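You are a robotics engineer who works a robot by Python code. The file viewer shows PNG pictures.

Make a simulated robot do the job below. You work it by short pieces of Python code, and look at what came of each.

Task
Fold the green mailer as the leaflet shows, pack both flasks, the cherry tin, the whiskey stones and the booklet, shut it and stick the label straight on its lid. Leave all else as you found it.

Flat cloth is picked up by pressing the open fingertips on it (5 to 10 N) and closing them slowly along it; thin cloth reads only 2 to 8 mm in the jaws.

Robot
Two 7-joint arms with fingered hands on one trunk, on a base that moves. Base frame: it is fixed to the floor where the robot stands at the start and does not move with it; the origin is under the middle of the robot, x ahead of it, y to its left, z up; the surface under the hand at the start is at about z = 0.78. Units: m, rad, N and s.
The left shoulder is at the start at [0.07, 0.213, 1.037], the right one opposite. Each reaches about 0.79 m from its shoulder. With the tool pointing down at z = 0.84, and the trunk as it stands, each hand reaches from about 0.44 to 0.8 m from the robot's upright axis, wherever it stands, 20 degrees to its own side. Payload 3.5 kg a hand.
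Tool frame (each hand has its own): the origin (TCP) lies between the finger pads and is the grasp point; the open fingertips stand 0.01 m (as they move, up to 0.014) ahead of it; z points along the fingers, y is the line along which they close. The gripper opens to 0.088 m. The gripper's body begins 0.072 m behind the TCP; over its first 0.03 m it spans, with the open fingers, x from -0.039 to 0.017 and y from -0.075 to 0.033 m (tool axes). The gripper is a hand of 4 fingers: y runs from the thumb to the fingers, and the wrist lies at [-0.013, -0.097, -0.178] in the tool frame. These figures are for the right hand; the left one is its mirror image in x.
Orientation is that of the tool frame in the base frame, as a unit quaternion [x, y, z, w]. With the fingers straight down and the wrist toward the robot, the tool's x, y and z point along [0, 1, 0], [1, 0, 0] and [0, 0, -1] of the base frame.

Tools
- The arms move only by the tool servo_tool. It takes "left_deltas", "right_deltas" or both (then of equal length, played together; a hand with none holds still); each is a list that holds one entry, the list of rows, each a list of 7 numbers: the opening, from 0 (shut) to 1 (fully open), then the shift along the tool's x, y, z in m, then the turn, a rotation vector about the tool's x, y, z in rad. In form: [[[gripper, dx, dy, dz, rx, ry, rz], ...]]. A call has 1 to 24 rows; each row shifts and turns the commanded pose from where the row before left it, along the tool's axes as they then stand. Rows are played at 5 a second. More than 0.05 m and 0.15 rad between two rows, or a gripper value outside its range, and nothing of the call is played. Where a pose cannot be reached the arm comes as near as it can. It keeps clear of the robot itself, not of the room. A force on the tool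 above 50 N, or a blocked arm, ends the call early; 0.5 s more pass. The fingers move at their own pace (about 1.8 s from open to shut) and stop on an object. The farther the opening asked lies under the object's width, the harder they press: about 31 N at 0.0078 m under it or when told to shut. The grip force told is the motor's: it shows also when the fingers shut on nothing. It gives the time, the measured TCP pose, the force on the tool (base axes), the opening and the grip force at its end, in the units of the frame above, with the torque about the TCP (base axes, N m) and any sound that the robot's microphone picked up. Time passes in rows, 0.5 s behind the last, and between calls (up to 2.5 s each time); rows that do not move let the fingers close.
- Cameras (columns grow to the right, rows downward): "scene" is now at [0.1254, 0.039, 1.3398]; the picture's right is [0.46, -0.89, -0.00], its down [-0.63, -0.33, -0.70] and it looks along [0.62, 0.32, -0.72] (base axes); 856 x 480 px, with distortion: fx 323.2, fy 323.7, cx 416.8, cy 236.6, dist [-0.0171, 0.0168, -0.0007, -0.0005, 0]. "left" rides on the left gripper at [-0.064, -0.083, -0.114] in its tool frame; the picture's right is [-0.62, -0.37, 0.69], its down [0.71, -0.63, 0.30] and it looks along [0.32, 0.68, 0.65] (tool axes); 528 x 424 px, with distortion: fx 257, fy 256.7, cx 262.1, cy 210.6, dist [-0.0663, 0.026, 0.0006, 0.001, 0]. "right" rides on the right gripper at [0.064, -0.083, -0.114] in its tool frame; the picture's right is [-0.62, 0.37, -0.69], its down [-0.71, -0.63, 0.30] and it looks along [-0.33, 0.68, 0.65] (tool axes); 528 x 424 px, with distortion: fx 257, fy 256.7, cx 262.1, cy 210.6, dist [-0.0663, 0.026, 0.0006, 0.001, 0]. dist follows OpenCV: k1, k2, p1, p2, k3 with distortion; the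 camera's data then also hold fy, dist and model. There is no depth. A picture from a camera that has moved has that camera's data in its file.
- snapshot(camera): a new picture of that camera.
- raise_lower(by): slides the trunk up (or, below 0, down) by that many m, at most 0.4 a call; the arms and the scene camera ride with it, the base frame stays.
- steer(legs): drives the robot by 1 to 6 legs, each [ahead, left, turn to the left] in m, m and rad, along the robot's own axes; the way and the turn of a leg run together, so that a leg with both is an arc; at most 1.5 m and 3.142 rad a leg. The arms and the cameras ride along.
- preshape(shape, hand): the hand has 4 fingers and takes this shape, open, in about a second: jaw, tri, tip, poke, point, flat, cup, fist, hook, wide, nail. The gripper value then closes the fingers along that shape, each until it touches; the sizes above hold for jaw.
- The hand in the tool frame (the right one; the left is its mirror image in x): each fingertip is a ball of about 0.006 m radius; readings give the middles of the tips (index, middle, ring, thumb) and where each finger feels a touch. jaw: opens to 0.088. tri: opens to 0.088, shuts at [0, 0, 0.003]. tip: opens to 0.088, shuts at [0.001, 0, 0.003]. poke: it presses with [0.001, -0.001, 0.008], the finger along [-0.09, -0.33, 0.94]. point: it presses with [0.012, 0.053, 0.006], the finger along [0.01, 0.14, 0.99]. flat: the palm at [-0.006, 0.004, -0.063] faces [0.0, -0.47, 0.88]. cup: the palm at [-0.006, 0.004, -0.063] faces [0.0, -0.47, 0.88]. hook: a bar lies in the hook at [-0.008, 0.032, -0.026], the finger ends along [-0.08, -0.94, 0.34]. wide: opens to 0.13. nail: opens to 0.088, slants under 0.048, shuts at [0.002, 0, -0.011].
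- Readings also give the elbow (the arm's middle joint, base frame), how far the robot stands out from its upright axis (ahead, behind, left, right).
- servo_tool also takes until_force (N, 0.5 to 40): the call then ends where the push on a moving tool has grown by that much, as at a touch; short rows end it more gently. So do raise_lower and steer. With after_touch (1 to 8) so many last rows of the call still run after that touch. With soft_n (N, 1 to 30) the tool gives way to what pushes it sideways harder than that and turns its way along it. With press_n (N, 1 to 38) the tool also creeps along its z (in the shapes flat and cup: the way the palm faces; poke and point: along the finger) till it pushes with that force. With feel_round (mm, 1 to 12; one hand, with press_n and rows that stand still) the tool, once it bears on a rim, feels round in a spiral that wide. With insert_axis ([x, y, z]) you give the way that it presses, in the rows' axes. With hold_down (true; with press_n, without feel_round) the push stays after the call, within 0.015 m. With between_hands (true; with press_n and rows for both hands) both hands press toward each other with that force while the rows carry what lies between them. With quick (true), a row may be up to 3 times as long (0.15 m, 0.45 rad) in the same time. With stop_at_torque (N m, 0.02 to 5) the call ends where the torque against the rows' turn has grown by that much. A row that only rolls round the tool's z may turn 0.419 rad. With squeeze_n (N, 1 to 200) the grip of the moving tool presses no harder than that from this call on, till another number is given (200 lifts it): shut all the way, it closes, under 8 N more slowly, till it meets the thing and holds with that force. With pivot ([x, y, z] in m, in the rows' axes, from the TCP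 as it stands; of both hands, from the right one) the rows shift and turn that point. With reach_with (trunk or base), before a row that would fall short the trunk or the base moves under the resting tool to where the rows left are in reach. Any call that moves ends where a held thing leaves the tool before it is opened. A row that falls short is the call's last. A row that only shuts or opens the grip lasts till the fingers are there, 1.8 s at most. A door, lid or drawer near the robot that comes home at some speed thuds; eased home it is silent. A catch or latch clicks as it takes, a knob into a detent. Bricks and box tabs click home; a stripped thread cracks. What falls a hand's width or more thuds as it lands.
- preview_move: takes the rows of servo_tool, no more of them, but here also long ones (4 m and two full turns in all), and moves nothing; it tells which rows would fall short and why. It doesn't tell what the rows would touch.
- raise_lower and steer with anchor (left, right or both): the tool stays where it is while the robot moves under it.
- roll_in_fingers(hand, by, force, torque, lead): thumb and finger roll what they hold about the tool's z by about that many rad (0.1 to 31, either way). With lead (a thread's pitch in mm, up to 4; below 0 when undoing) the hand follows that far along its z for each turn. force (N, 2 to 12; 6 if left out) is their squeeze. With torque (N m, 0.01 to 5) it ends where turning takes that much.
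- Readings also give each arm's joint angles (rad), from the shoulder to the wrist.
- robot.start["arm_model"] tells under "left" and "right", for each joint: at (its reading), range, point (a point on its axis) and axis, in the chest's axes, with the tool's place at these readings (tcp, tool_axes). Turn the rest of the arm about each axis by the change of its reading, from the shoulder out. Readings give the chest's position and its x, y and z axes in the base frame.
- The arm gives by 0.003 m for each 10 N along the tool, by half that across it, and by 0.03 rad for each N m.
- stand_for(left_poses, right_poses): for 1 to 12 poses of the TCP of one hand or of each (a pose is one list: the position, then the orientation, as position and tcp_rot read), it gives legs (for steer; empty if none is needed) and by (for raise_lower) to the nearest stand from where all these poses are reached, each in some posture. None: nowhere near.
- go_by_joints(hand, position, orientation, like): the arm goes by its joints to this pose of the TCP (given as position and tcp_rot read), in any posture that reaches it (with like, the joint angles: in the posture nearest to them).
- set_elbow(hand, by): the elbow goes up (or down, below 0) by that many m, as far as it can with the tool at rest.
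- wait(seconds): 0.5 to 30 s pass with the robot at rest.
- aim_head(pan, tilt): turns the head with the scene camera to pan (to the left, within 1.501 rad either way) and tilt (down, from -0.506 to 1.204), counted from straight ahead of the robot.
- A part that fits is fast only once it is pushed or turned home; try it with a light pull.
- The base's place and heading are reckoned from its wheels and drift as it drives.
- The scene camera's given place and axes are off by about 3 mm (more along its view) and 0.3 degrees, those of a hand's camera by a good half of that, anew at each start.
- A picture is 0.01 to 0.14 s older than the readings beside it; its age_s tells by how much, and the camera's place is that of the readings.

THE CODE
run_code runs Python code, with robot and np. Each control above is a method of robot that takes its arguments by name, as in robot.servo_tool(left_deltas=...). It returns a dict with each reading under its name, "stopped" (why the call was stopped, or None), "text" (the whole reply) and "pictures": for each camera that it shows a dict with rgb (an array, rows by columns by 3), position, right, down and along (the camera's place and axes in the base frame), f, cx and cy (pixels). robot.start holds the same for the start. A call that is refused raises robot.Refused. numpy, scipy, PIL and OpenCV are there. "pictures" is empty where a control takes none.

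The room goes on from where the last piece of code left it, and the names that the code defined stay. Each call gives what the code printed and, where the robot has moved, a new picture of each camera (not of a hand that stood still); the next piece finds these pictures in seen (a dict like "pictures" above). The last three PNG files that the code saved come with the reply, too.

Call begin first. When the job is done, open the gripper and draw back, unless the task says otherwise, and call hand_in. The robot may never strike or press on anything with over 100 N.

Request:
begin()

```text
The code runs in /workdir/runs/start0.
t: 0.0
left_position: [0.4, 0.3951, 0.9974]
left_tcp_rot: [0.708, 0.707, -0.001, 0.0]
left_contact_force: [-0.6, 0.1, 0.6]
left_moment: [0.02, -0.05, 0.0]
left_grip_width: 0.0875
left_grip_force: 0.1
left_shape: jaw
left_fingertips: [[-0.0045, 0.049, 0.0015], [0.0094, 0.0499, 0.0027], [0.0233, 0.0498, -0.0001], [0.0, -0.0504, 0.001]]
left_joint angles: [2.73, -0.143, -1.197, 2.107, -1.065, -0.291, -0.37]
left_elbow: [0.1985, 0.1973, 1.2998]
right_position: [0.5623, 0.0177, 0.9632]
right_tcp_rot: [0.707, 0.707, 0.0, 0.0]
right_contact_force: [-0.3, -0.3, -0.6]
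right_moment: [-0.01, -0.03, -0.05]
right_grip_width: 0.0877
right_grip_force: 0.0
right_shape: jaw
right_fingertips: [[0.0051, 0.049, 0.0019], [-0.0086, 0.0502, 0.0031], [-0.0225, 0.0498, 0.0003], [0.0002, -0.0499, 0.0006]]
right_joint angles: [2.323, -0.017, 1.065, 1.421, 1.082, -0.178, -0.117]
right_elbow: [0.2949, -0.1823, 1.2282]
trunk travel left (down, up): [-0.6, 0.24]
robot x, y, heading: [-0.0009, 0.0019, 0.0]
stands out: [0.626, 0.265, 0.454, 0.275]
chest position: [0.0028, 0.0015, 1.0372]
chest axes: [[1.0, 0.0, -0.0029], [0.0, 1.0, -0.0011], [0.0029, 0.0011, 1.0]]
head pan, tilt: [0.483, 0.796]
at 0 s; pictures: scene, right, left
```

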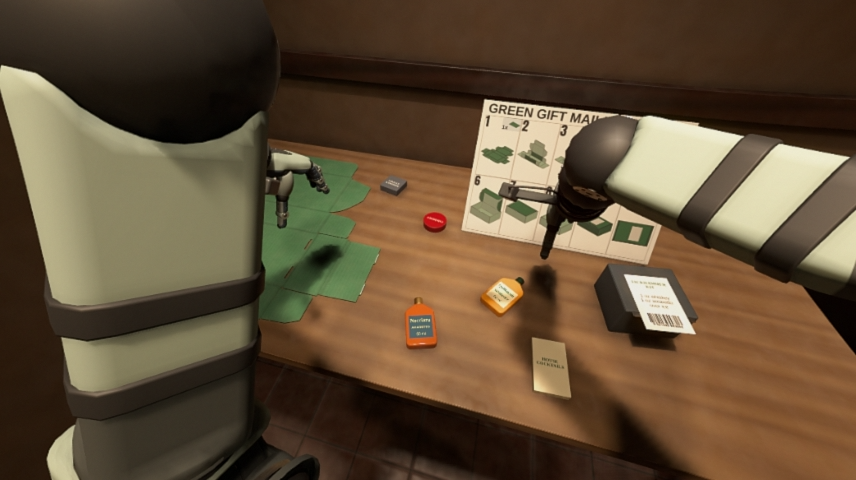

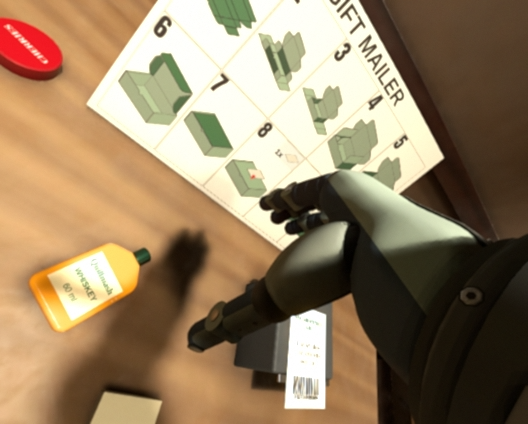

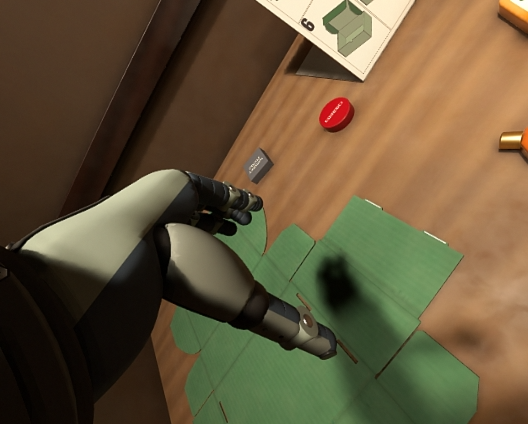

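```python
import os, json, time
print(os.getcwd(), os.listdir('.'))
s=robot.start
for k,v in s.items():
    if k=='pictures':
        for c,p in v.items():
            print(c,{kk:(vv if kk!='rgb' else vv.shape) for kk,vv in p.items()})
    elif k=='text': pass
    else: print(k,':',v)
print([m for m in dir(robot) if not m.startswith('_')])
```

```text
/workdir/runs/start0 ['now.json', '.link', '.new', '.mark', '.shown', 'printed.txt', 'pics']
stopped : None
t : 0.0
left_position : [0.4, 0.3951, 0.9974]
left_tcp_rot : [0.708, 0.707, -0.001, 0.0]
left_contact_force : [-0.6, 0.1, 0.6]
left_moment : [0.02, -0.05, 0.0]
left_grip_width : 0.0875
left_grip_force : 0.1
left_shape : jaw
left_fingertips : [[-0.0045, 0.049, 0.0015], [0.0094, 0.0499, 0.0027], [0.0233, 0.0498, -0.0001], [0.0, -0.0504, 0.001]]
left_joint angles : [2.73, -0.143, -1.197, 2.107, -1.065, -0.291, -0.37]
left_elbow : [0.1985, 0.1973, 1.2998]
right_position : [0.5623, 0.0177, 0.9632]
right_tcp_rot : [0.707, 0.707, 0.0, 0.0]
right_contact_force : [-0.3, -0.3, -0.6]
right_moment : [-0.01, -0.03, -0.05]
right_grip_width : 0.0877
right_grip_force : 0.0
right_shape : jaw
right_fingertips : [[0.0051, 0.049, 0.0019], [-0.0086, 0.0502, 0.0031], [-0.0225, 0.0498, 0.0003], [0.0002, -0.0499, 0.0006]]
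right_joint angles : [2.323, -0.017, 1.065, 1.421, 1.082, -0.178, -0.117]
right_elbow : [0.2949, -0.1823, 1.2282]
trunk travel left (down, up) : [-0.6, 0.24]
robot x, y, heading : [-0.0009, 0.0019, 0.0]
stands out : [0.626, 0.265, 0.454, 0.275]
chest position : [0.0028, 0.0015, 1.0372]
chest axes : [[1.0, 0.0, -0.0029], [0.0, 1.0, -0.0011], [0.0029, 0.0011, 1.0]]
head pan, tilt : [0.483, 0.796]
scene {'position': array([0.1254, 0.039 , 1.3398]), 'right': array([ 4.648e-01, -8.854e-01, -4.000e-04]), 'down': array([-0.6347, -0.3329, -0.6974]), 'along': array([ 0.6173,  0.3243, -0.7167]), 'f': 323.2, 'cx': 416.8, 'cy': 236.6, 'fy': 323.7, 'dist': array([-0.0171,  0.0168, -0.0007, -0.0005,  0.    ]), 'model': 'radial', 'age_s': 0.026, 'rgb': (480, 856, 3)}
right {'position': array([0.4777, 0.0814, 1.078 ]), 'right': array([ 0.3691, -0.6202,  0.6921]), 'down': array([-0.6309, -0.7141, -0.3034]), 'along': array([ 0.6825, -0.3247, -0.6549]), 'f': 257.0, 'cx': 262.1, 'cy': 210.6, 'fy': 256.7, 'dist': array([-0.0663,  0.026 ,  0.0006,  0.001 ,  0.    ]), 'model': 'radial', 'age_s': 0.025, 'rgb': (424, 528, 3)}
left {'position': array([0.3156, 0.3321, 1.1101]), 'right': array([-0.3688, -0.6218, -0.6909]), 'down': array([-0.6305,  0.7135, -0.3055]), 'along': array([ 0.6829,  0.3229, -0.6552]), 'f': 257.0, 'cx': 262.1, 'cy': 210.6, 'fy': 256.7, 'dist': array([-0.0663,  0.026 ,  0.0006,  0.001 ,  0.    ]), 'model': 'radial', 'age_s': 0.016, 'rgb': (424, 528, 3)}
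arm_model : {'left': {'at': [2.72969, -0.14364, -1.19747, 2.10574, -1.06465, -0.29182, -0.37036], 'range': [[-1.15192, 2.96706], [-0.40143, 2.56563], [-2.56563, 2.56563], [0.03491, 2.51327], [-1.46608, 1.46608], [-2.00713, 2.00713], [-3.00197, 3.00197]], 'point': [[0.067, 0.1443, 0.0005], [0.067, 0.2118, 0.0006], [0.1019, 0.199, 0.081], [0.1944, 0.1959, 0.2679], [0.2393, 0.3979, 0.1834], [0.2967, 0.4055, 0.1401], [0.33, 0.4055, 0.0963]], 'axis': [[0.0, -1.0, -0.0011], [-0.9175, -0.0004, 0.3977], [-0.3936, 0.1441, -0.9079], [-0.8335, 0.3605, 0.4186], [0.5362, 0.3458, 0.77], [0.288, -0.9324, 0.2182], [-0.6056, -0.0008, 0.7958]], 'slides': [False, False, False, False, False, False, False], 'tcp': [0.3944, 0.393, -0.0373], 'tool_axes': [[0.0001, 1.0, 0.001], [1.0, -0.0001, 0.0047], [0.0047, 0.001, -1.0]]}, 'right': {'at': [2.32356, -0.01676, 1.06448, 1.42035, 1.08141, -0.17733, -0.11641], 'range': [[-1.15192, 2.96706], [-0.40143, 2.56563], [-2.56563, 2.56563], [0.03491, 2.51327], [-1.46608, 1.46608], [-2.00713, 2.00713], [-3.00197, 3.00197]], 'point': [[0.067, -0.1465, 0.0002], [0.067, -0.214, 0.0001], [0.1315, -0.2126, 0.0608], [0.2911, -0.184, 0.192], [0.4052, 0.0049, 0.1566], [0.4584, 0.0035, 0.1076], [0.4917, 0.0035, 0.0638]], 'axis': [[0.0, -1.0, -0.0011], [0.6857, 0.0008, -0.7279], [0.7278, 0.016, 0.6856], [-0.6055, 0.4842, 0.6315], [-0.6713, 0.1153, -0.7321], [-0.0925, -0.9931, -0.0716], [0.6055, 0.001, -0.7959]], 'slides': [False, False, False, False, False, False, False], 'tcp': [0.5561, 0.0163, -0.0698], 'tool_axes': [[0.0, 1.0, 0.0013], [1.0, -0.0001, 0.0046], [0.0046, 0.0013, -1.0]]}}
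['Refused', 'start']
at 0 s; pictures: none, as the robot has not moved
```

```python
lib = r'''
import numpy as np, cv2, json, time
from scipy.spatial.transform import Rotation as Rot
from PIL import Image
np.set_printoptions(precision=4, suppress=True, linewidth=160)
def A(*a): return np.array(a,float)
def unit(v):
    v=np.asarray(v,float); return v/np.linalg.norm(v)
def upd(r):
    global S
    for k,v in r.items():
        if k not in('pictures','text'): S[k]=v
    for c,p in (r.get('pictures') or {}).items(): PIC[c]=p
    S['text']=r.get('text')
    return r
def pose(h):
    return np.array(S[h+'_position'],float), Rot.from_quat(S[h+'_tcp_rot']).as_matrix()
def Kof(p): return np.array([[p['f'],0,p['cx']],[0,p.get('fy',p['f']),p['cy']],[0,0,1.]])
def Rof(p): return np.array([p['right'],p['down'],p['along']],float).T
def ray(p,u,v):
    n=cv2.undistortPoints(np.array([[[u,v]]],float),Kof(p),np.array(p['dist'],float))[0,0]
    d=Rof(p)@np.array([n[0],n[1],1.]); return np.array(p['position'],float), d/np.linalg.norm(d)
def onz(p,u,v,z):
    o,d=ray(p,u,v); return o+d*(z-o[2])/d[2]
def onplane(p,u,v,pt,n):
    o,d=ray(p,u,v); return o+d*np.dot(np.asarray(pt)-o,n)/np.dot(d,n)
def proj(p,P):
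    P=np.atleast_2d(np.asarray(P,float)); c=(P-np.array(p['position']))@Rof(p)
    x=c[:,0]/c[:,2]; y=c[:,1]/c[:,2]; k1,k2,p1,p2,k3=p['dist']; r2=x*x+y*y
    f=1+k1*r2+k2*r2*r2+k3*r2**3
    xd=x*f+2*p1*x*y+p2*(r2+2*x*x); yd=y*f+p1*(r2+2*y*y)+2*p2*x*y
    K=Kof(p); out=np.stack([K[0,0]*xd+K[0,2],K[1,1]*yd+K[1,2]],1)
    out[c[:,2]<=0.005]=-1e4
    return out
def tri(*obs):
    M=np.zeros((3,3)); b=np.zeros(3); rs=[]
    for p,u,v in obs:
        o,d=ray(p,u,v); Q=np.eye(3)-np.outer(d,d); M+=Q; b+=Q@o; rs.append((o,Q))
    X=np.linalg.solve(M,b); return X,[float(np.linalg.norm(Q@(X-o))) for o,Q in rs]
def crop(p,x0,y0,x1,y1,sc=3,name='crop.png',grid=0,gam=1.0,marks=None):
    im=p['rgb'] if isinstance(p,dict) else p
    c=np.ascontiguousarray(im[y0:y1,x0:x1])
    if gam!=1: c=(255*(c/255.)**gam).astype(np.uint8)
    c=cv2.resize(c,None,fx=sc,fy=sc,interpolation=cv2.INTER_CUBIC)
    if grid:
        for x in range((x0//grid+1)*grid,x1,grid):
            X=int((x-x0+.5)*sc); cv2.line(c,(X,0),(X,8),(255,255,0),1); cv2.putText(c,str(x),(X-12,20),0,.4,(255,255,0),1)
        for y in range((y0//grid+1)*grid,y1,grid):
            Y=int((y-y0+.5)*sc); cv2.line(c,(0,Y),(8,Y),(255,255,0),1); cv2.putText(c,str(y),(10,Y+4),0,.4,(255,255,0),1)
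    if marks is not None:
        for u,v in proj(p,marks):
            if abs(u)<5000: cv2.circle(c,(int((u-x0+.5)*sc),int((v-y0+.5)*sc)),3,(255,0,255),-1)
    if name: Image.fromarray(c).save(name)
    return c
def ortho(p,x0,x1,y0,y1,z,res=0.001,name='ortho.png',grid=0.05,gam=1.0,marks=None):
    # picture up = +x, picture left = +y
    xs=np.arange(x1,x0,-res); ys=np.arange(y1,y0,-res)
    X,Y=np.meshgrid(xs,ys,indexing='ij'); P=np.stack([X.ravel(),Y.ravel(),np.full(X.size,z)],1)
    uv=proj(p,P).astype(np.float32)
    c=cv2.remap(np.ascontiguousarray(p['rgb']),uv[:,0].reshape(X.shape),uv[:,1].reshape(X.shape),cv2.INTER_CUBIC)
    if gam!=1: c=(255*(c/255.)**gam).astype(np.uint8)
    if grid:
        for x in np.arange(np.ceil(x0/grid)*grid,x1,grid):
            r=int(round((x1-x)/res)); cv2.line(c,(0,r),(10,r),(255,255,0),1); cv2.putText(c,'%.2f'%x,(12,r+4),0,.4,(255,255,0),1)
            for y in np.arange(np.ceil(y0/grid)*grid,y1,grid):
                q=int(round((y1-y)/res)); cv2.drawMarker(c,(q,r),(255,255,0),cv2.MARKER_CROSS,5,1)
        for y in np.arange(np.ceil(y0/grid)*grid,y1,grid):
            q=int(round((y1-y)/res)); cv2.line(c,(q,0),(q,10),(255,255,0),1); cv2.putText(c,'%.2f'%y,(q-14,22),0,.4,(255,255,0),1)
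    if marks is not None:
        for m in marks: cv2.circle(c,(int(round((y1-m[1])/res)),int(round((x1-m[0])/res))),2,(255,0,255),-1)
    if name: Image.fromarray(c).save(name)
    return c
def Rdown(yaw=0.,pitch=0.,roll=0.):
    # fingers down, wrist toward robot; yaw about base z (deg); pitch>0 tilts fingers forward (about tool x); roll about tool y
    R0=np.array([[0,1,0],[1,0,0],[0,0,-1.]]).T
    return Rot.from_euler('z',yaw,degrees=True).as_matrix()@R0@Rot.from_euler('x',-pitch,degrees=True).as_matrix()@Rot.from_euler('y',roll,degrees=True).as_matrix()
def Rzy(z,y):
    z=unit(z); y=np.asarray(y,float); y=unit(y-z*np.dot(y,z)); return np.stack([np.cross(y,z),y,z],1)
def quat(R): return [float(a) for a in Rot.from_matrix(R).as_quat()]
def rows_from(p,R,wps):
    out=[]
    for q,Q,g in wps:
        d=R.T@(np.asarray(q)-p); rv=Rot.from_matrix(R.T@Q).as_rotvec()
        out.append([float(g)]+[float(a) for a in d]+[float(a) for a in rv]); p=np.asarray(q,float); R=Q
    return out
def interp(p,R,q,Q,g,step=0.04,astep=0.13,n=None,g0=None):
    rv=Rot.from_matrix(R.T@Q).as_rotvec(); q=np.asarray(q,float)
    if n is None: n=int(max(1,np.ceil(np.linalg.norm(q-p)/step),np.ceil(np.linalg.norm(rv)/astep)))
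    return [(p+(q-p)*i/n,R@Rot.from_rotvec(rv*i/n).as_matrix(),g if g0 is None else g0+(g-g0)*i/n) for i in range(1,n+1)]
def rep(h=None):
    for k in ([h] if h else ['left','right']):
        print(k,'p',np.array(S[k+'_position']),'q',S[k+'_tcp_rot'],'F',S[k+'_contact_force'],'M',S[k+'_moment'],'w',S[k+'_grip_width'],'gf',S[k+'_grip_force'],S[k+'_shape'])
    if S.get('stopped'): print('STOPPED:',S['stopped'])
'''
open('lib.py','w').write(lib)
S={}; PIC={}
exec(lib)
upd(robot.start)
G={'left':1.0,'right':1.0}
crop(PIC['scene'],440,80,720,280,4,'a.png')
crop(PIC['right'],70,0,460,260,3,'b.png')
print(Rdown(), Rdown(0,30))
```

```text
[[ 0.  1.  0.]
 [ 1.  0.  0.]
 [ 0.  0. -1.]] [[ 0.     0.866  0.5  ]
 [ 1.     0.     0.   ]
 [ 0.     0.5   -0.866]]
at 0 s; pictures: a.png, b.png
```

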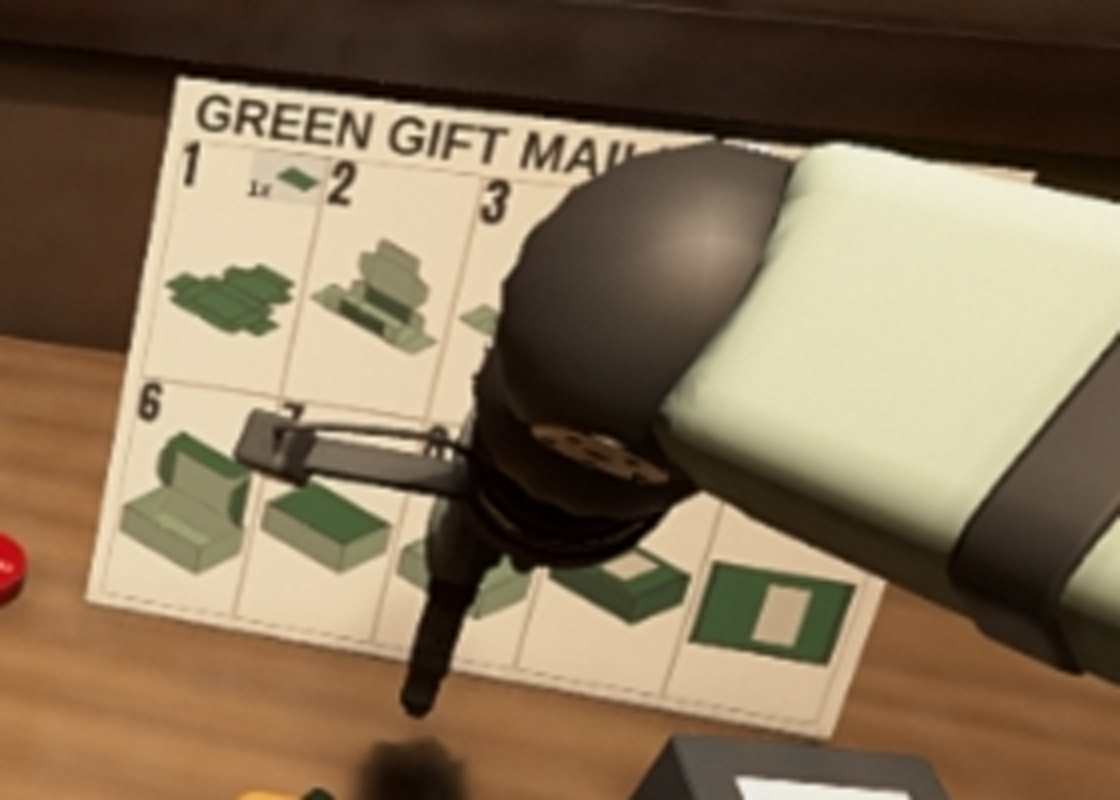

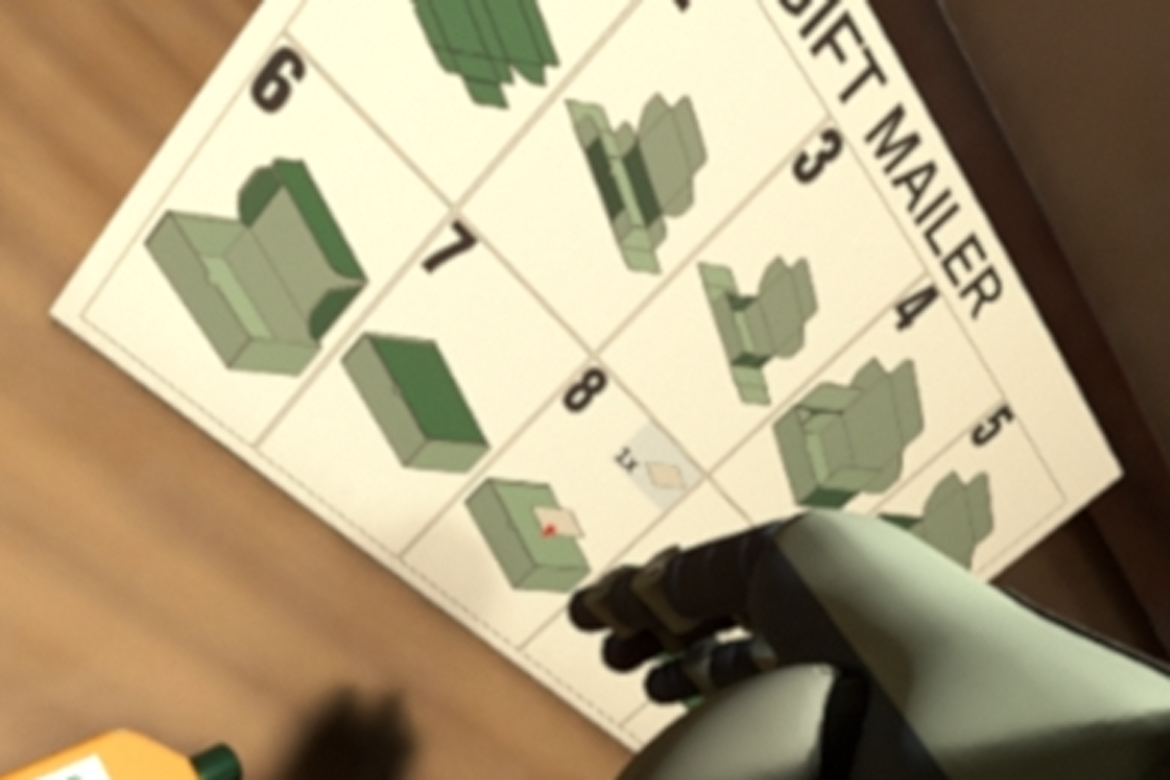

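```python
P0=dict(PIC)
sc=PIC['scene']
for n,(u,v) in dict(leafL=(462,230),leafR=(648,264),cherry=(434,221),stones=(393,185),flaskA=(421,326),flaskW=(502,295),book=(551,368),disp=(645,300),edge1=(262,358),edge2=(680,478),m1=(380,250),m2=(358,302),m3=(300,320),back=(330,140),back2=(465,166)).items():
    print(n,onz(sc,u,v,0.78))
print(tri((sc,434,219),(PIC['left'],336,113),(PIC['right'],22,44)))
print(tri((sc,462,230),(PIC['left'],364,81),(PIC['right'],87,104)))
ortho(sc,0.2,1.0,-0.4,1.0,0.78,0.0012,'a.png',0.1)
ortho(PIC['left'],0.2,0.9,0.1,0.9,0.78,0.001,'b.png',0.1)
```

```text
leafL [0.6794 0.2041 0.78  ]
leafR [ 0.7723 -0.2068  0.78  ]
cherry [0.6766 0.2793 0.78  ]
stones [0.758  0.4482 0.78  ]
flaskA [0.4009 0.1748 0.78  ]
flaskW [0.5407 0.059  0.78  ]
book [ 0.4341 -0.0623  0.78  ]
disp [ 0.664  -0.2034  0.78  ]
edge1 [0.2138 0.396  0.78  ]
edge2 [ 0.3619 -0.2524  0.78  ]
m1 [0.5294 0.3479 0.78  ]
m2 [0.3892 0.3119 0.78  ]
m3 [0.3032 0.3879 0.78  ]
back [0.8766 0.7681 0.78  ]
back2 [0.9437 0.3015 0.78  ]
(array([0.6667, 0.2751, 0.7947]), [0.00147224430098759, 0.0010860453023013835, 0.0004514806249129326])
(array([0.6816, 0.2051, 0.7788]), [0.0008898704950191837, 0.00015230143685803055, 0.0008301833008025034])
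at 0 s; pictures: a.png, b.png
```

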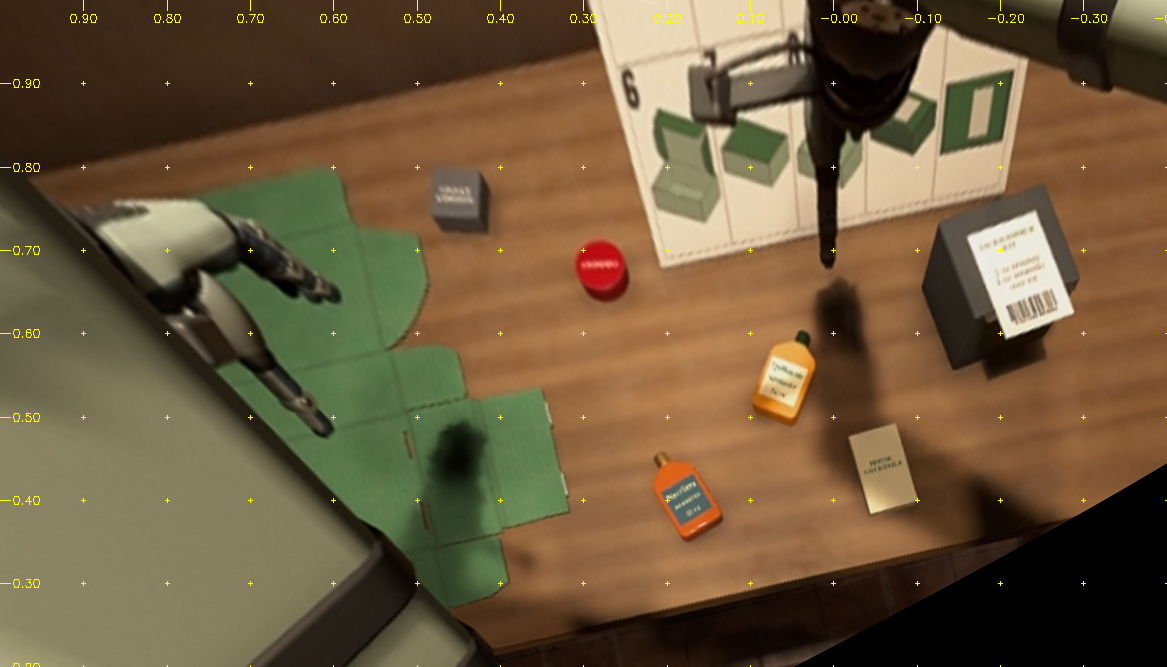

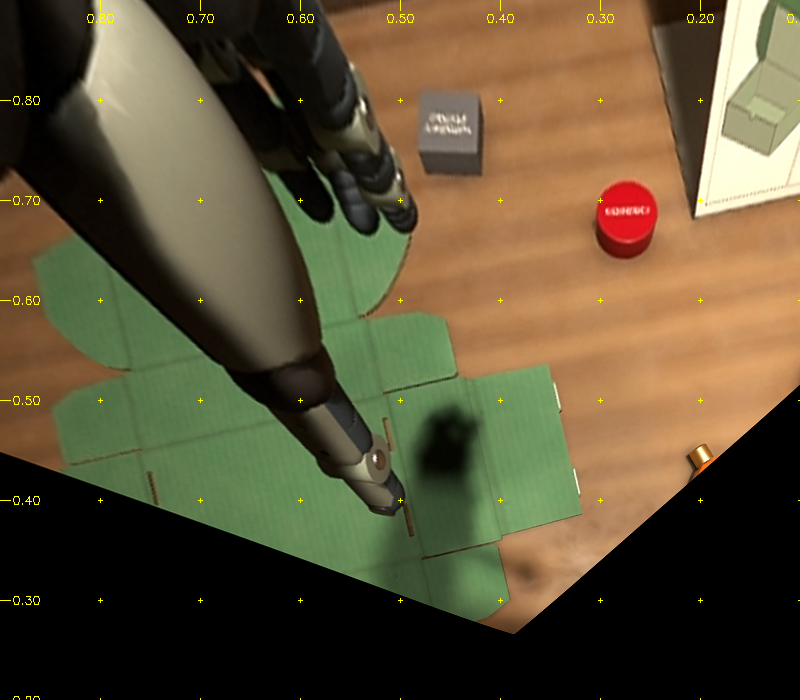

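```python
lib2 = r'''
def servo(lw=None,rw=None,show=True,**kw):
    a={}
    if lw is not None: a['left_deltas']=[rows_from(*pose('left'),lw)]
    if rw is not None: a['right_deltas']=[rows_from(*pose('right'),rw)]
    r=upd(robot.servo_tool(**a,**kw))
    if lw is not None: G['left']=lw[-1][2]
    if rw is not None: G['right']=rw[-1][2]
    return r
def path(h,wps,**kw):
    r=None
    for i in range(0,len(wps),24):
        r=servo(**{('lw' if h=='left' else 'rw'):wps[i:i+24]},**kw)
        if r['stopped']: break
    return r
def move(h,q=None,Q=None,g=None,step=0.04,astep=0.13,v=True,**kw):
    p,R=pose(h)
    q=p if q is None else np.asarray(q,float); Q=R if Q is None else Q; g=G[h] if g is None else g
    r=path(h,interp(p,R,q,Q,g,step,astep),**kw)
    if v:
        p,R=pose(h); print(h,'at',p,'err mm',np.round((p-q)*1000,1),'ang %.1f'%np.degrees(np.linalg.norm(Rot.from_matrix(R.T@Q).as_rotvec())),'F',S[h+'_contact_force'],'w',S[h+'_grip_width'],'STOP: '+str(r['stopped']) if r['stopped'] else '')
    return r
def prev(h,q,Q,g=1.0):
    p,R=pose(h)
    r=robot.preview_move(**{h+'_deltas':[rows_from(p,R,[(np.asarray(q,float),Q,g)])]}); print(r['text']); return r
def snap(c):
    r=upd(robot.snapshot(camera=c)); return r['pictures'][c]
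'''
open('lib2.py','w').write(lib2); exec(lib2)
print(tri((sc,484,99),(PIC['left'],0,0)) )
TR=tri((sc,698,123),(PIC['right'],444,157)); print(TR)
prev('right',[0.45,-0.25,1.0],Rdown())
r=move('right',[0.45,-0.25,1.0],Rdown())
print(r['text'])
```

```text
(array([0.5685, 0.2789, 1.1487]), [0.10933508917259453, 0.10933508917259444])
(array([ 0.9132, -0.1693,  1.0425]), [0.001598894534193463, 0.001598894534193411])
every row is in reach
right fingertips at the last pose, as now bent (base frame): [[0.497, -0.245, 0.999], [0.498, -0.259, 0.998], [0.498, -0.273, 1.001], [0.398, -0.25, 1.0]]
right at [ 0.4488 -0.2514  0.9991] err mm [-1.2 -1.4 -0.9] ang 0.1 F [0.3, -0.5, -0.8] w 0.0877 
t: 2.8
left_position: [0.3992, 0.3937, 0.9965]
left_tcp_rot: [0.708, 0.707, -0.001, 0.0]
left_contact_force: [0.5, 1.0, -0.4]
left_moment: [-0.01, 0.01, 0.02]
left_grip_width: 0.0875
left_grip_force: 0.2
left_shape: jaw
left_fingertips: [[-0.0045, 0.049, 0.0015], [0.0094, 0.0499, 0.0027], [0.0233, 0.0498, -0.0001], [0.0, -0.0504, 0.001]]
left_joint angles: [2.728, -0.143, -1.196, 2.101, -1.065, -0.293, -0.367]
left_elbow: [0.2015, 0.2006, 1.3054]
right_position: [0.4488, -0.2514, 0.9991]
right_tcp_rot: [0.707, 0.707, 0.0, 0.001]
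right_contact_force: [0.3, -0.5, -0.8]
right_moment: [-0.02, -0.02, -0.01]
right_grip_width: 0.0877
right_grip_force: 0.0
right_shape: jaw
right_fingertips: [[0.0051, 0.049, 0.0019], [-0.0086, 0.0502, 0.0031], [-0.0225, 0.0498, 0.0003], [0.0002, -0.0499, 0.0006]]
right_joint angles: [2.745, 0.925, 0.941, 2.152, 1.241, -0.154, -0.419]
right_elbow: [0.1596, -0.4364, 1.214]
right joints allow a turn about the tool's z of: [2.094, -3.84]
trunk travel left (down, up): [-0.6, 0.24]
robot x, y, heading: [-0.0009, 0.0019, 0.0]
stands out: [0.513, 0.265, 0.453, 0.508]
chest position: [0.0025, -0.0003, 1.0357]
chest axes: [[1.0, 0.0, -0.0023], [0.0, 1.0, 0.0002], [0.0023, -0.0002, 1.0]]
head pan, tilt: [0.483, 0.796]
at 3 s; pictures: scene, right
```

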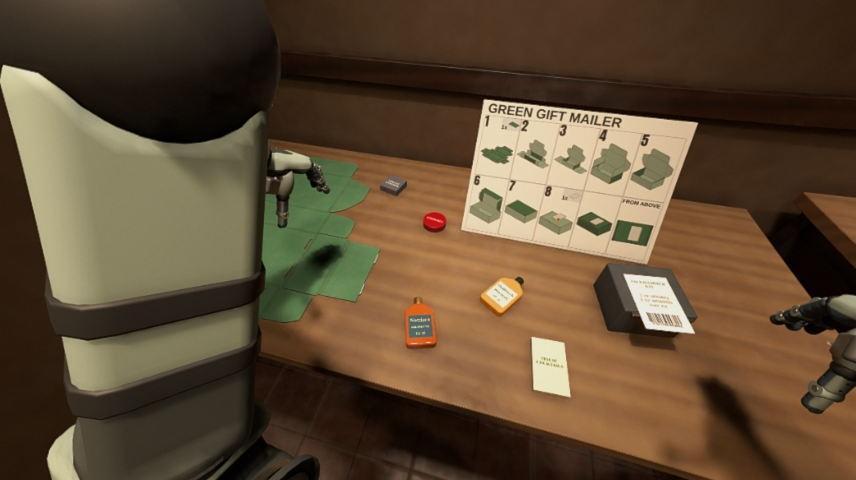

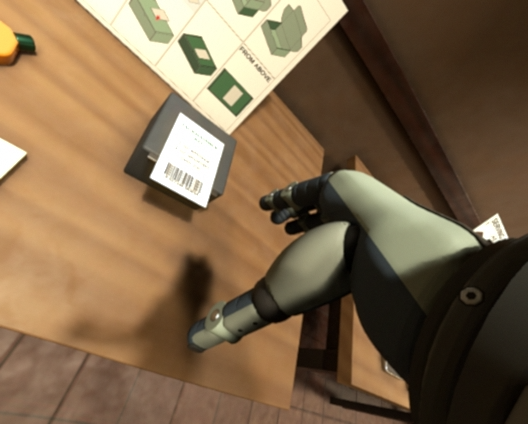

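```python
BL=A(0.6816,0.2051,0.779); BR=A(0.772,-0.207,0.78); TRp=A(0.9132,-0.1693,1.0425)
ex=unit(BR-BL); ey=unit((TRp-BR)-ex*np.dot(TRp-BR,ex)); nl=np.cross(ex,ey); print(ex,ey,nl)
CAMT={'right':A(0.064,-0.083,-0.114),'left':A(-0.064,-0.083,-0.114)}
def planeview(p,o,ex,ey,w,h,res,name=None):
    xs=np.arange(0,w,res); ys=np.arange(h,0,-res); Y,X=np.meshgrid(ys,xs,indexing='ij')
    P=o+X.reshape(-1,1)*ex+Y.reshape(-1,1)*ey; uv=proj(p,P).astype(np.float32)
    c=cv2.remap(np.ascontiguousarray(p['rgb']),uv[:,0].reshape(X.shape),uv[:,1].reshape(X.shape),cv2.INTER_CUBIC)
    if name: Image.fromarray(c).save(name)
    return c
Q=Rdown(30,10)
LP=[]
for a,b in [(0.36,0.2),(0.22,0.2)]:
    cam=BL+ex*a+ey*b+nl*0.24
    q=cam-Q@CAMT['right']; print(q, 'finger clearance',np.dot(q+Q@A(0,0.06,0.01)-BL,nl))
    prev('right',q,Q)
```

```text
[ 0.2143 -0.9768  0.0024] [0.4743 0.1062 0.8739] [-0.8539 -0.1861  0.486 ]
[ 0.7686 -0.1746  0.9734] finger clearance 0.04053492020140318
right hand would fall short: row 1 (row 1: the arm is stretched; short by 0.012 m and 0.017 rad; no clear posture reaches the last pose from here; it does with the base 0.1 m ahead and 0.0 to the left; it does with the tool turned by [0.262, -0.454, 0.0] rad about the base axes; with reach_with the robot looks for a place from which the rows are in reach)
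right fingertips at the last pose, as now bent (base frame): [[0.808, -0.145, 0.982], [0.816, -0.157, 0.981], [0.822, -0.169, 0.984], [0.726, -0.198, 0.965]]
[ 0.7386 -0.0379  0.9731] finger clearance 0.04053492020140319
every row is in reach
right fingertips at the last pose, as now bent (base frame): [[0.778, -0.009, 0.981], [0.786, -0.02, 0.981], [0.792, -0.032, 0.984], [0.696, -0.062, 0.965]]
at 3 s; pictures: scene
```

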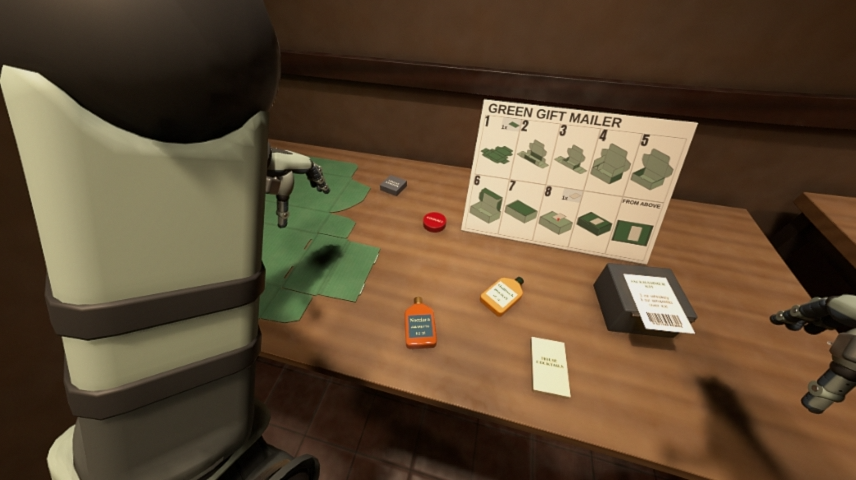

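```python
move('right',[0.62,-0.17,1.0],Q)
move('right',[0.75,-0.165,0.975],Q)
a=snap('right'); LP.append(a)
move('right',[0.725,-0.02,0.975],Q)
b=snap('right'); LP.append(b)
planeview(a,BL+ex*0.16,ex,ey,0.27,0.3,0.00027,'a.png')
planeview(b,BL,ex,ey,0.27,0.3,0.00027,'b.png')
```

```text
right at [ 0.6209 -0.17    1.0012] err mm [0.9 0.  1.2] ang 0.1 F [0.4, -0.5, -0.4] w 0.0878 
right at [ 0.7496 -0.1657  0.9774] err mm [-0.4 -0.7  2.4] ang 0.1 F [-0.5, 0.0, 0.0] w 0.0878 
right at [ 0.7235 -0.0183  0.9743] err mm [-1.5  1.7 -0.7] ang 0.1 F [-0.1, 0.0, -0.4] w 0.0878
at 9 s; pictures: scene, right, a.png, b.png
```

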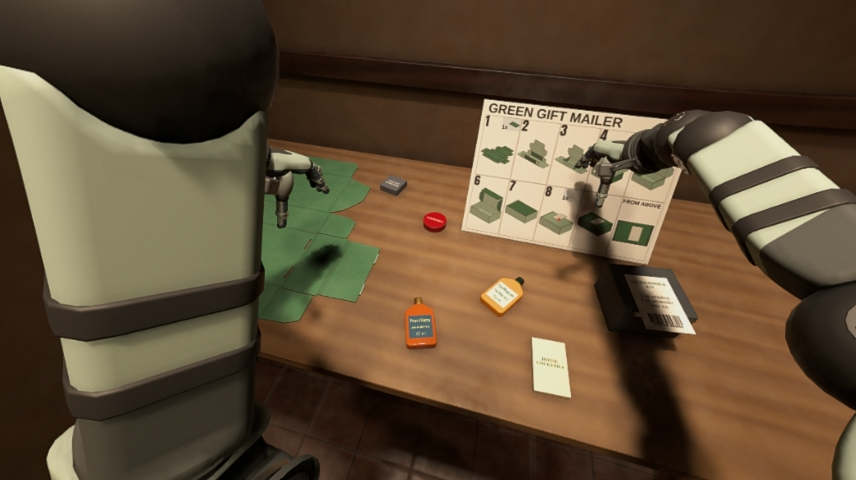

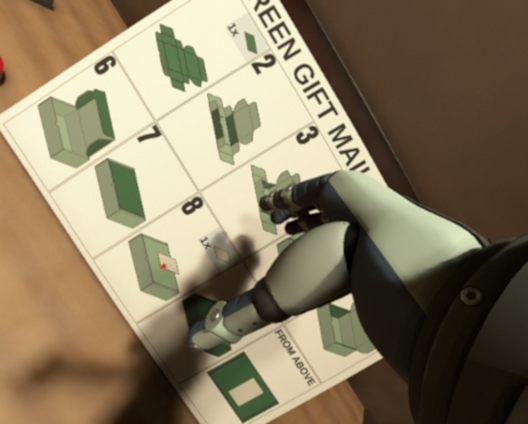

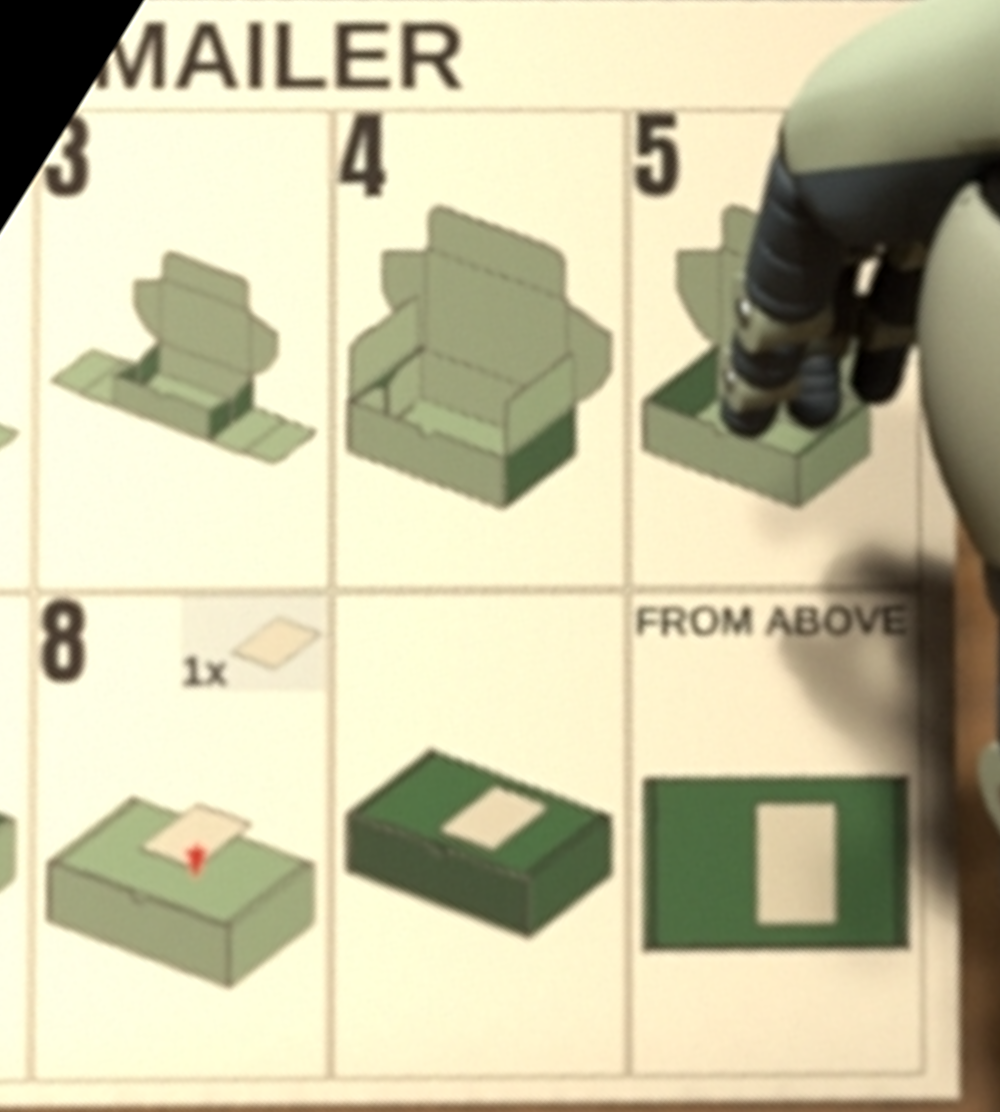

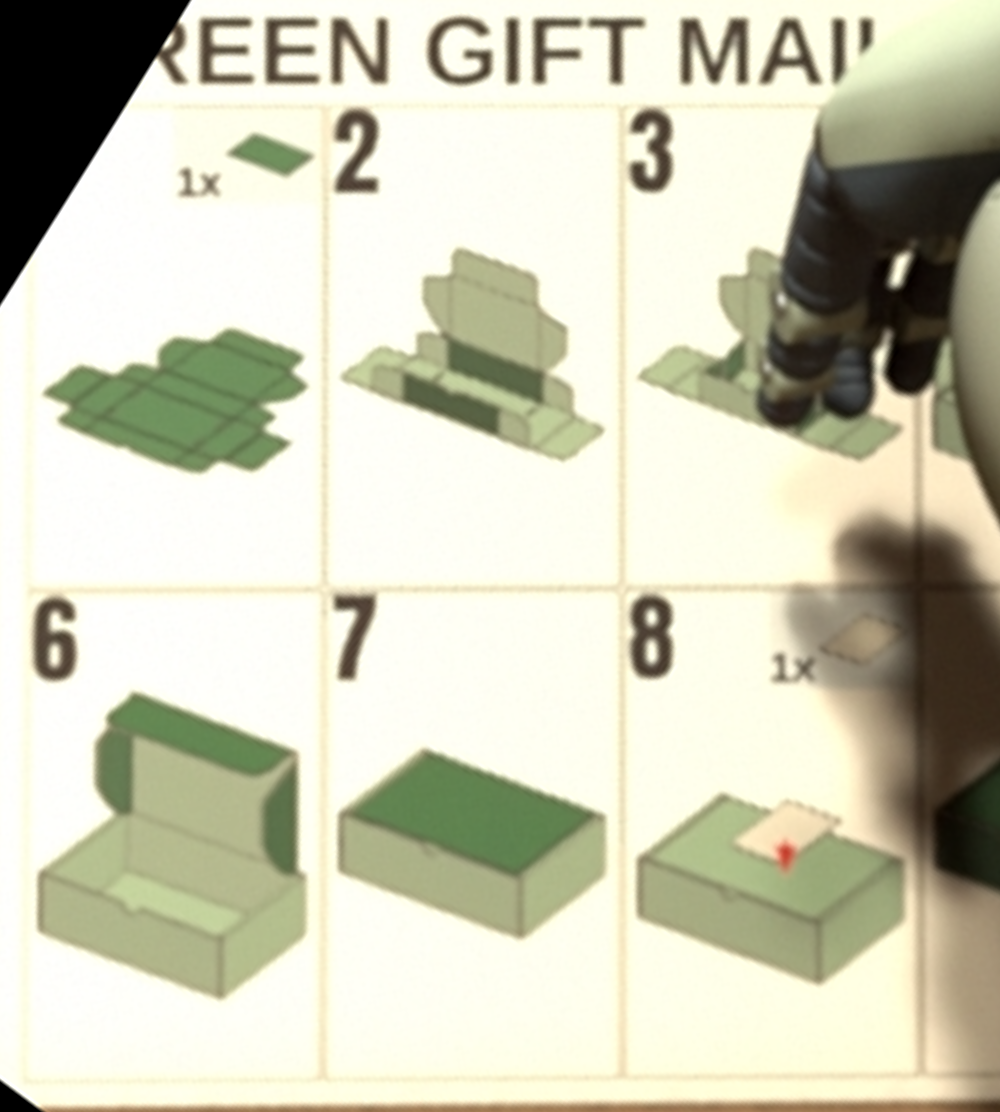

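```python
move('right',[0.55,-0.15,1.02],Rdown(10))
move('right',[0.42,-0.28,1.02],Rdown(0,20))
upd(robot.raise_lower(by=0.2)); rep()
r=upd(robot.aim_head(pan=0.0,tilt=1.2)); print(r['text'])
a=snap('scene'); crop(a,0,0,856,480,1,'a.png',gam=0.6)
r=upd(robot.aim_head(pan=0.9,tilt=1.0))
a=snap('scene'); crop(a,0,0,856,480,1,'b.png',gam=0.6)
```

```text
right at [ 0.55   -0.1507  1.0192] err mm [ 0.  -0.7 -0.8] ang 0.4 F [0.0, 0.1, 0.2] w 0.0878 
right at [ 0.4229 -0.2807  1.0201] err mm [ 2.9 -0.7  0.1] ang 0.1 F [0.0, -0.4, -0.7] w 0.0878 
left p [0.3996 0.393  1.1965] q [0.708, 0.707, -0.001, -0.001] F [0.6, 0.3, -0.6] M [-0.01, 0.02, 0.01] w 0.0875 gf 0.0 jaw
right p [ 0.4226 -0.28    1.2192] q [0.697, 0.696, 0.123, 0.121] F [-0.4, 0.5, -0.5] M [-0.02, -0.04, -0.01] w 0.0878 gf 0.1 jaw
t: 17.1
left_position: [0.3994, 0.393, 1.197]
left_tcp_rot: [0.708, 0.707, -0.001, -0.001]
left_contact_force: [0.9, -0.5, -0.5]
left_moment: [-0.01, -0.02, 0.03]
left_grip_width: 0.0875
left_grip_force: 0.1
left_shape: jaw
left_fingertips: [[-0.0045, 0.049, 0.0015], [0.0094, 0.0499, 0.0027], [0.0233, 0.0498, -0.0001], [0.0, -0.0504, 0.001]]
left_joint angles: [2.733, -0.143, -1.194, 2.098, -1.063, -0.298, -0.361]
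left_elbow: [0.1965, 0.1973, 1.5015]
right_position: [0.4224, -0.28, 1.2197]
right_tcp_rot: [0.697, 0.696, 0.124, 0.122]
right_contact_force: [0.1, -0.2, -0.1]
right_moment: [0.0, 0.02, -0.04]
right_grip_width: 0.0878
right_grip_force: 0.1
right_shape: jaw
right_fingertips: [[0.0051, 0.049, 0.0019], [-0.0086, 0.0502, 0.0031], [-0.0225, 0.0498, 0.0003], [0.0002, -0.0499, 0.0006]]
right_joint angles: [2.869, 1.265, 1.059, 2.48, 1.363, 0.12, -0.389]
right_elbow: [0.1143, -0.4875, 1.3407]
trunk travel left (down, up): [-0.8, 0.04]
robot x, y, heading: [-0.0009, 0.0019, 0.0]
stands out: [0.48, 0.265, 0.452, 0.554]
chest position: [0.0033, 0.0002, 1.2344]
chest axes: [[1.0, 0.0, -0.0019], [0.0, 1.0, 0.0005], [0.0019, -0.0005, 1.0]]
head pan, tilt: [0.0, 1.201]
at 19 s; pictures: scene, right, left, a.png, b.png
```

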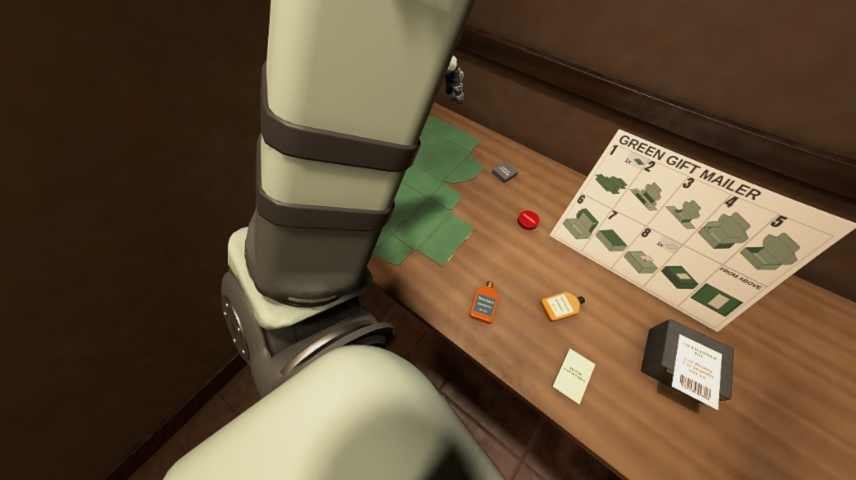

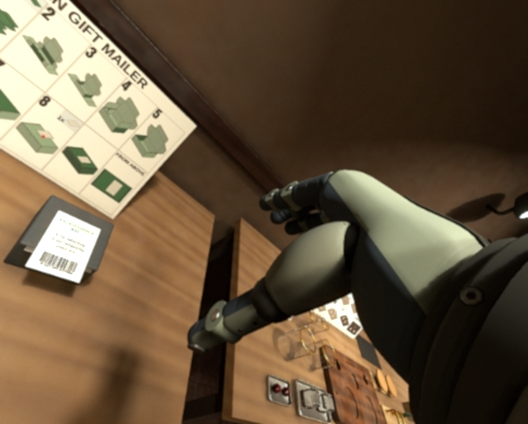

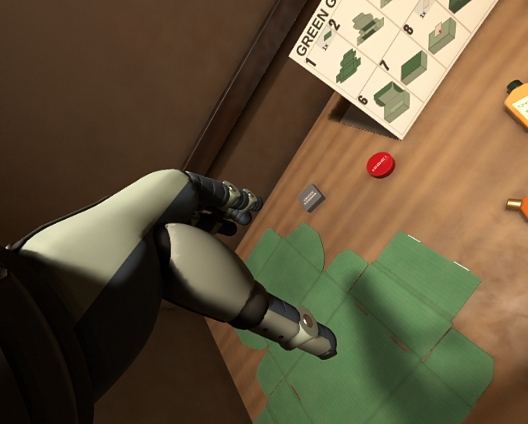

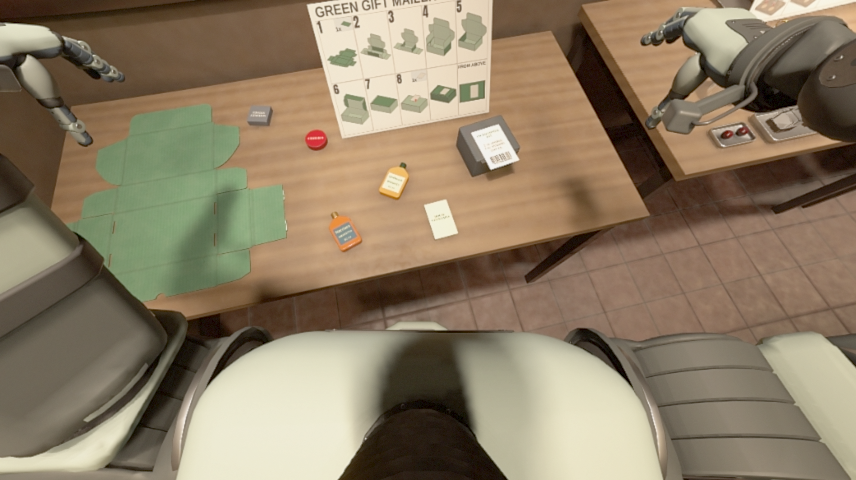

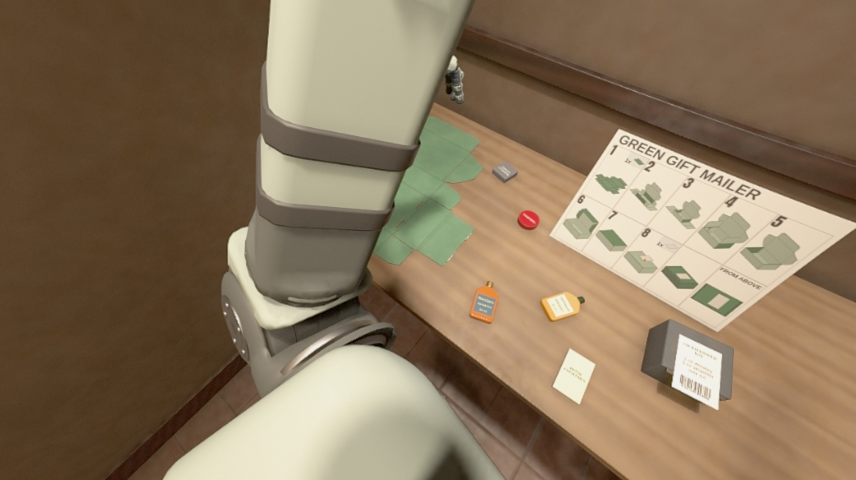

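```python
b=a
print('wall base',onz(b,245,362,0),onz(b,125,478,0),onz(b,200,402,0))
r=upd(robot.aim_head(pan=0.25,tilt=1.1)); a=snap('scene')
ortho(a,0.0,1.1,-0.7,1.2,0.78,0.0016,'a.png',0.1,gam=0.7)
ortho(seen['left'],0.0,1.1,0.1,1.3,0.78,0.0012,'b.png',0.1,gam=0.7)
```

```text
wall base [-0.322   0.7747  0.    ] [-0.8329  0.6562  0.    ] [-0.5343  0.7383  0.    ]
at 20 s; pictures: scene, a.png, b.png
```

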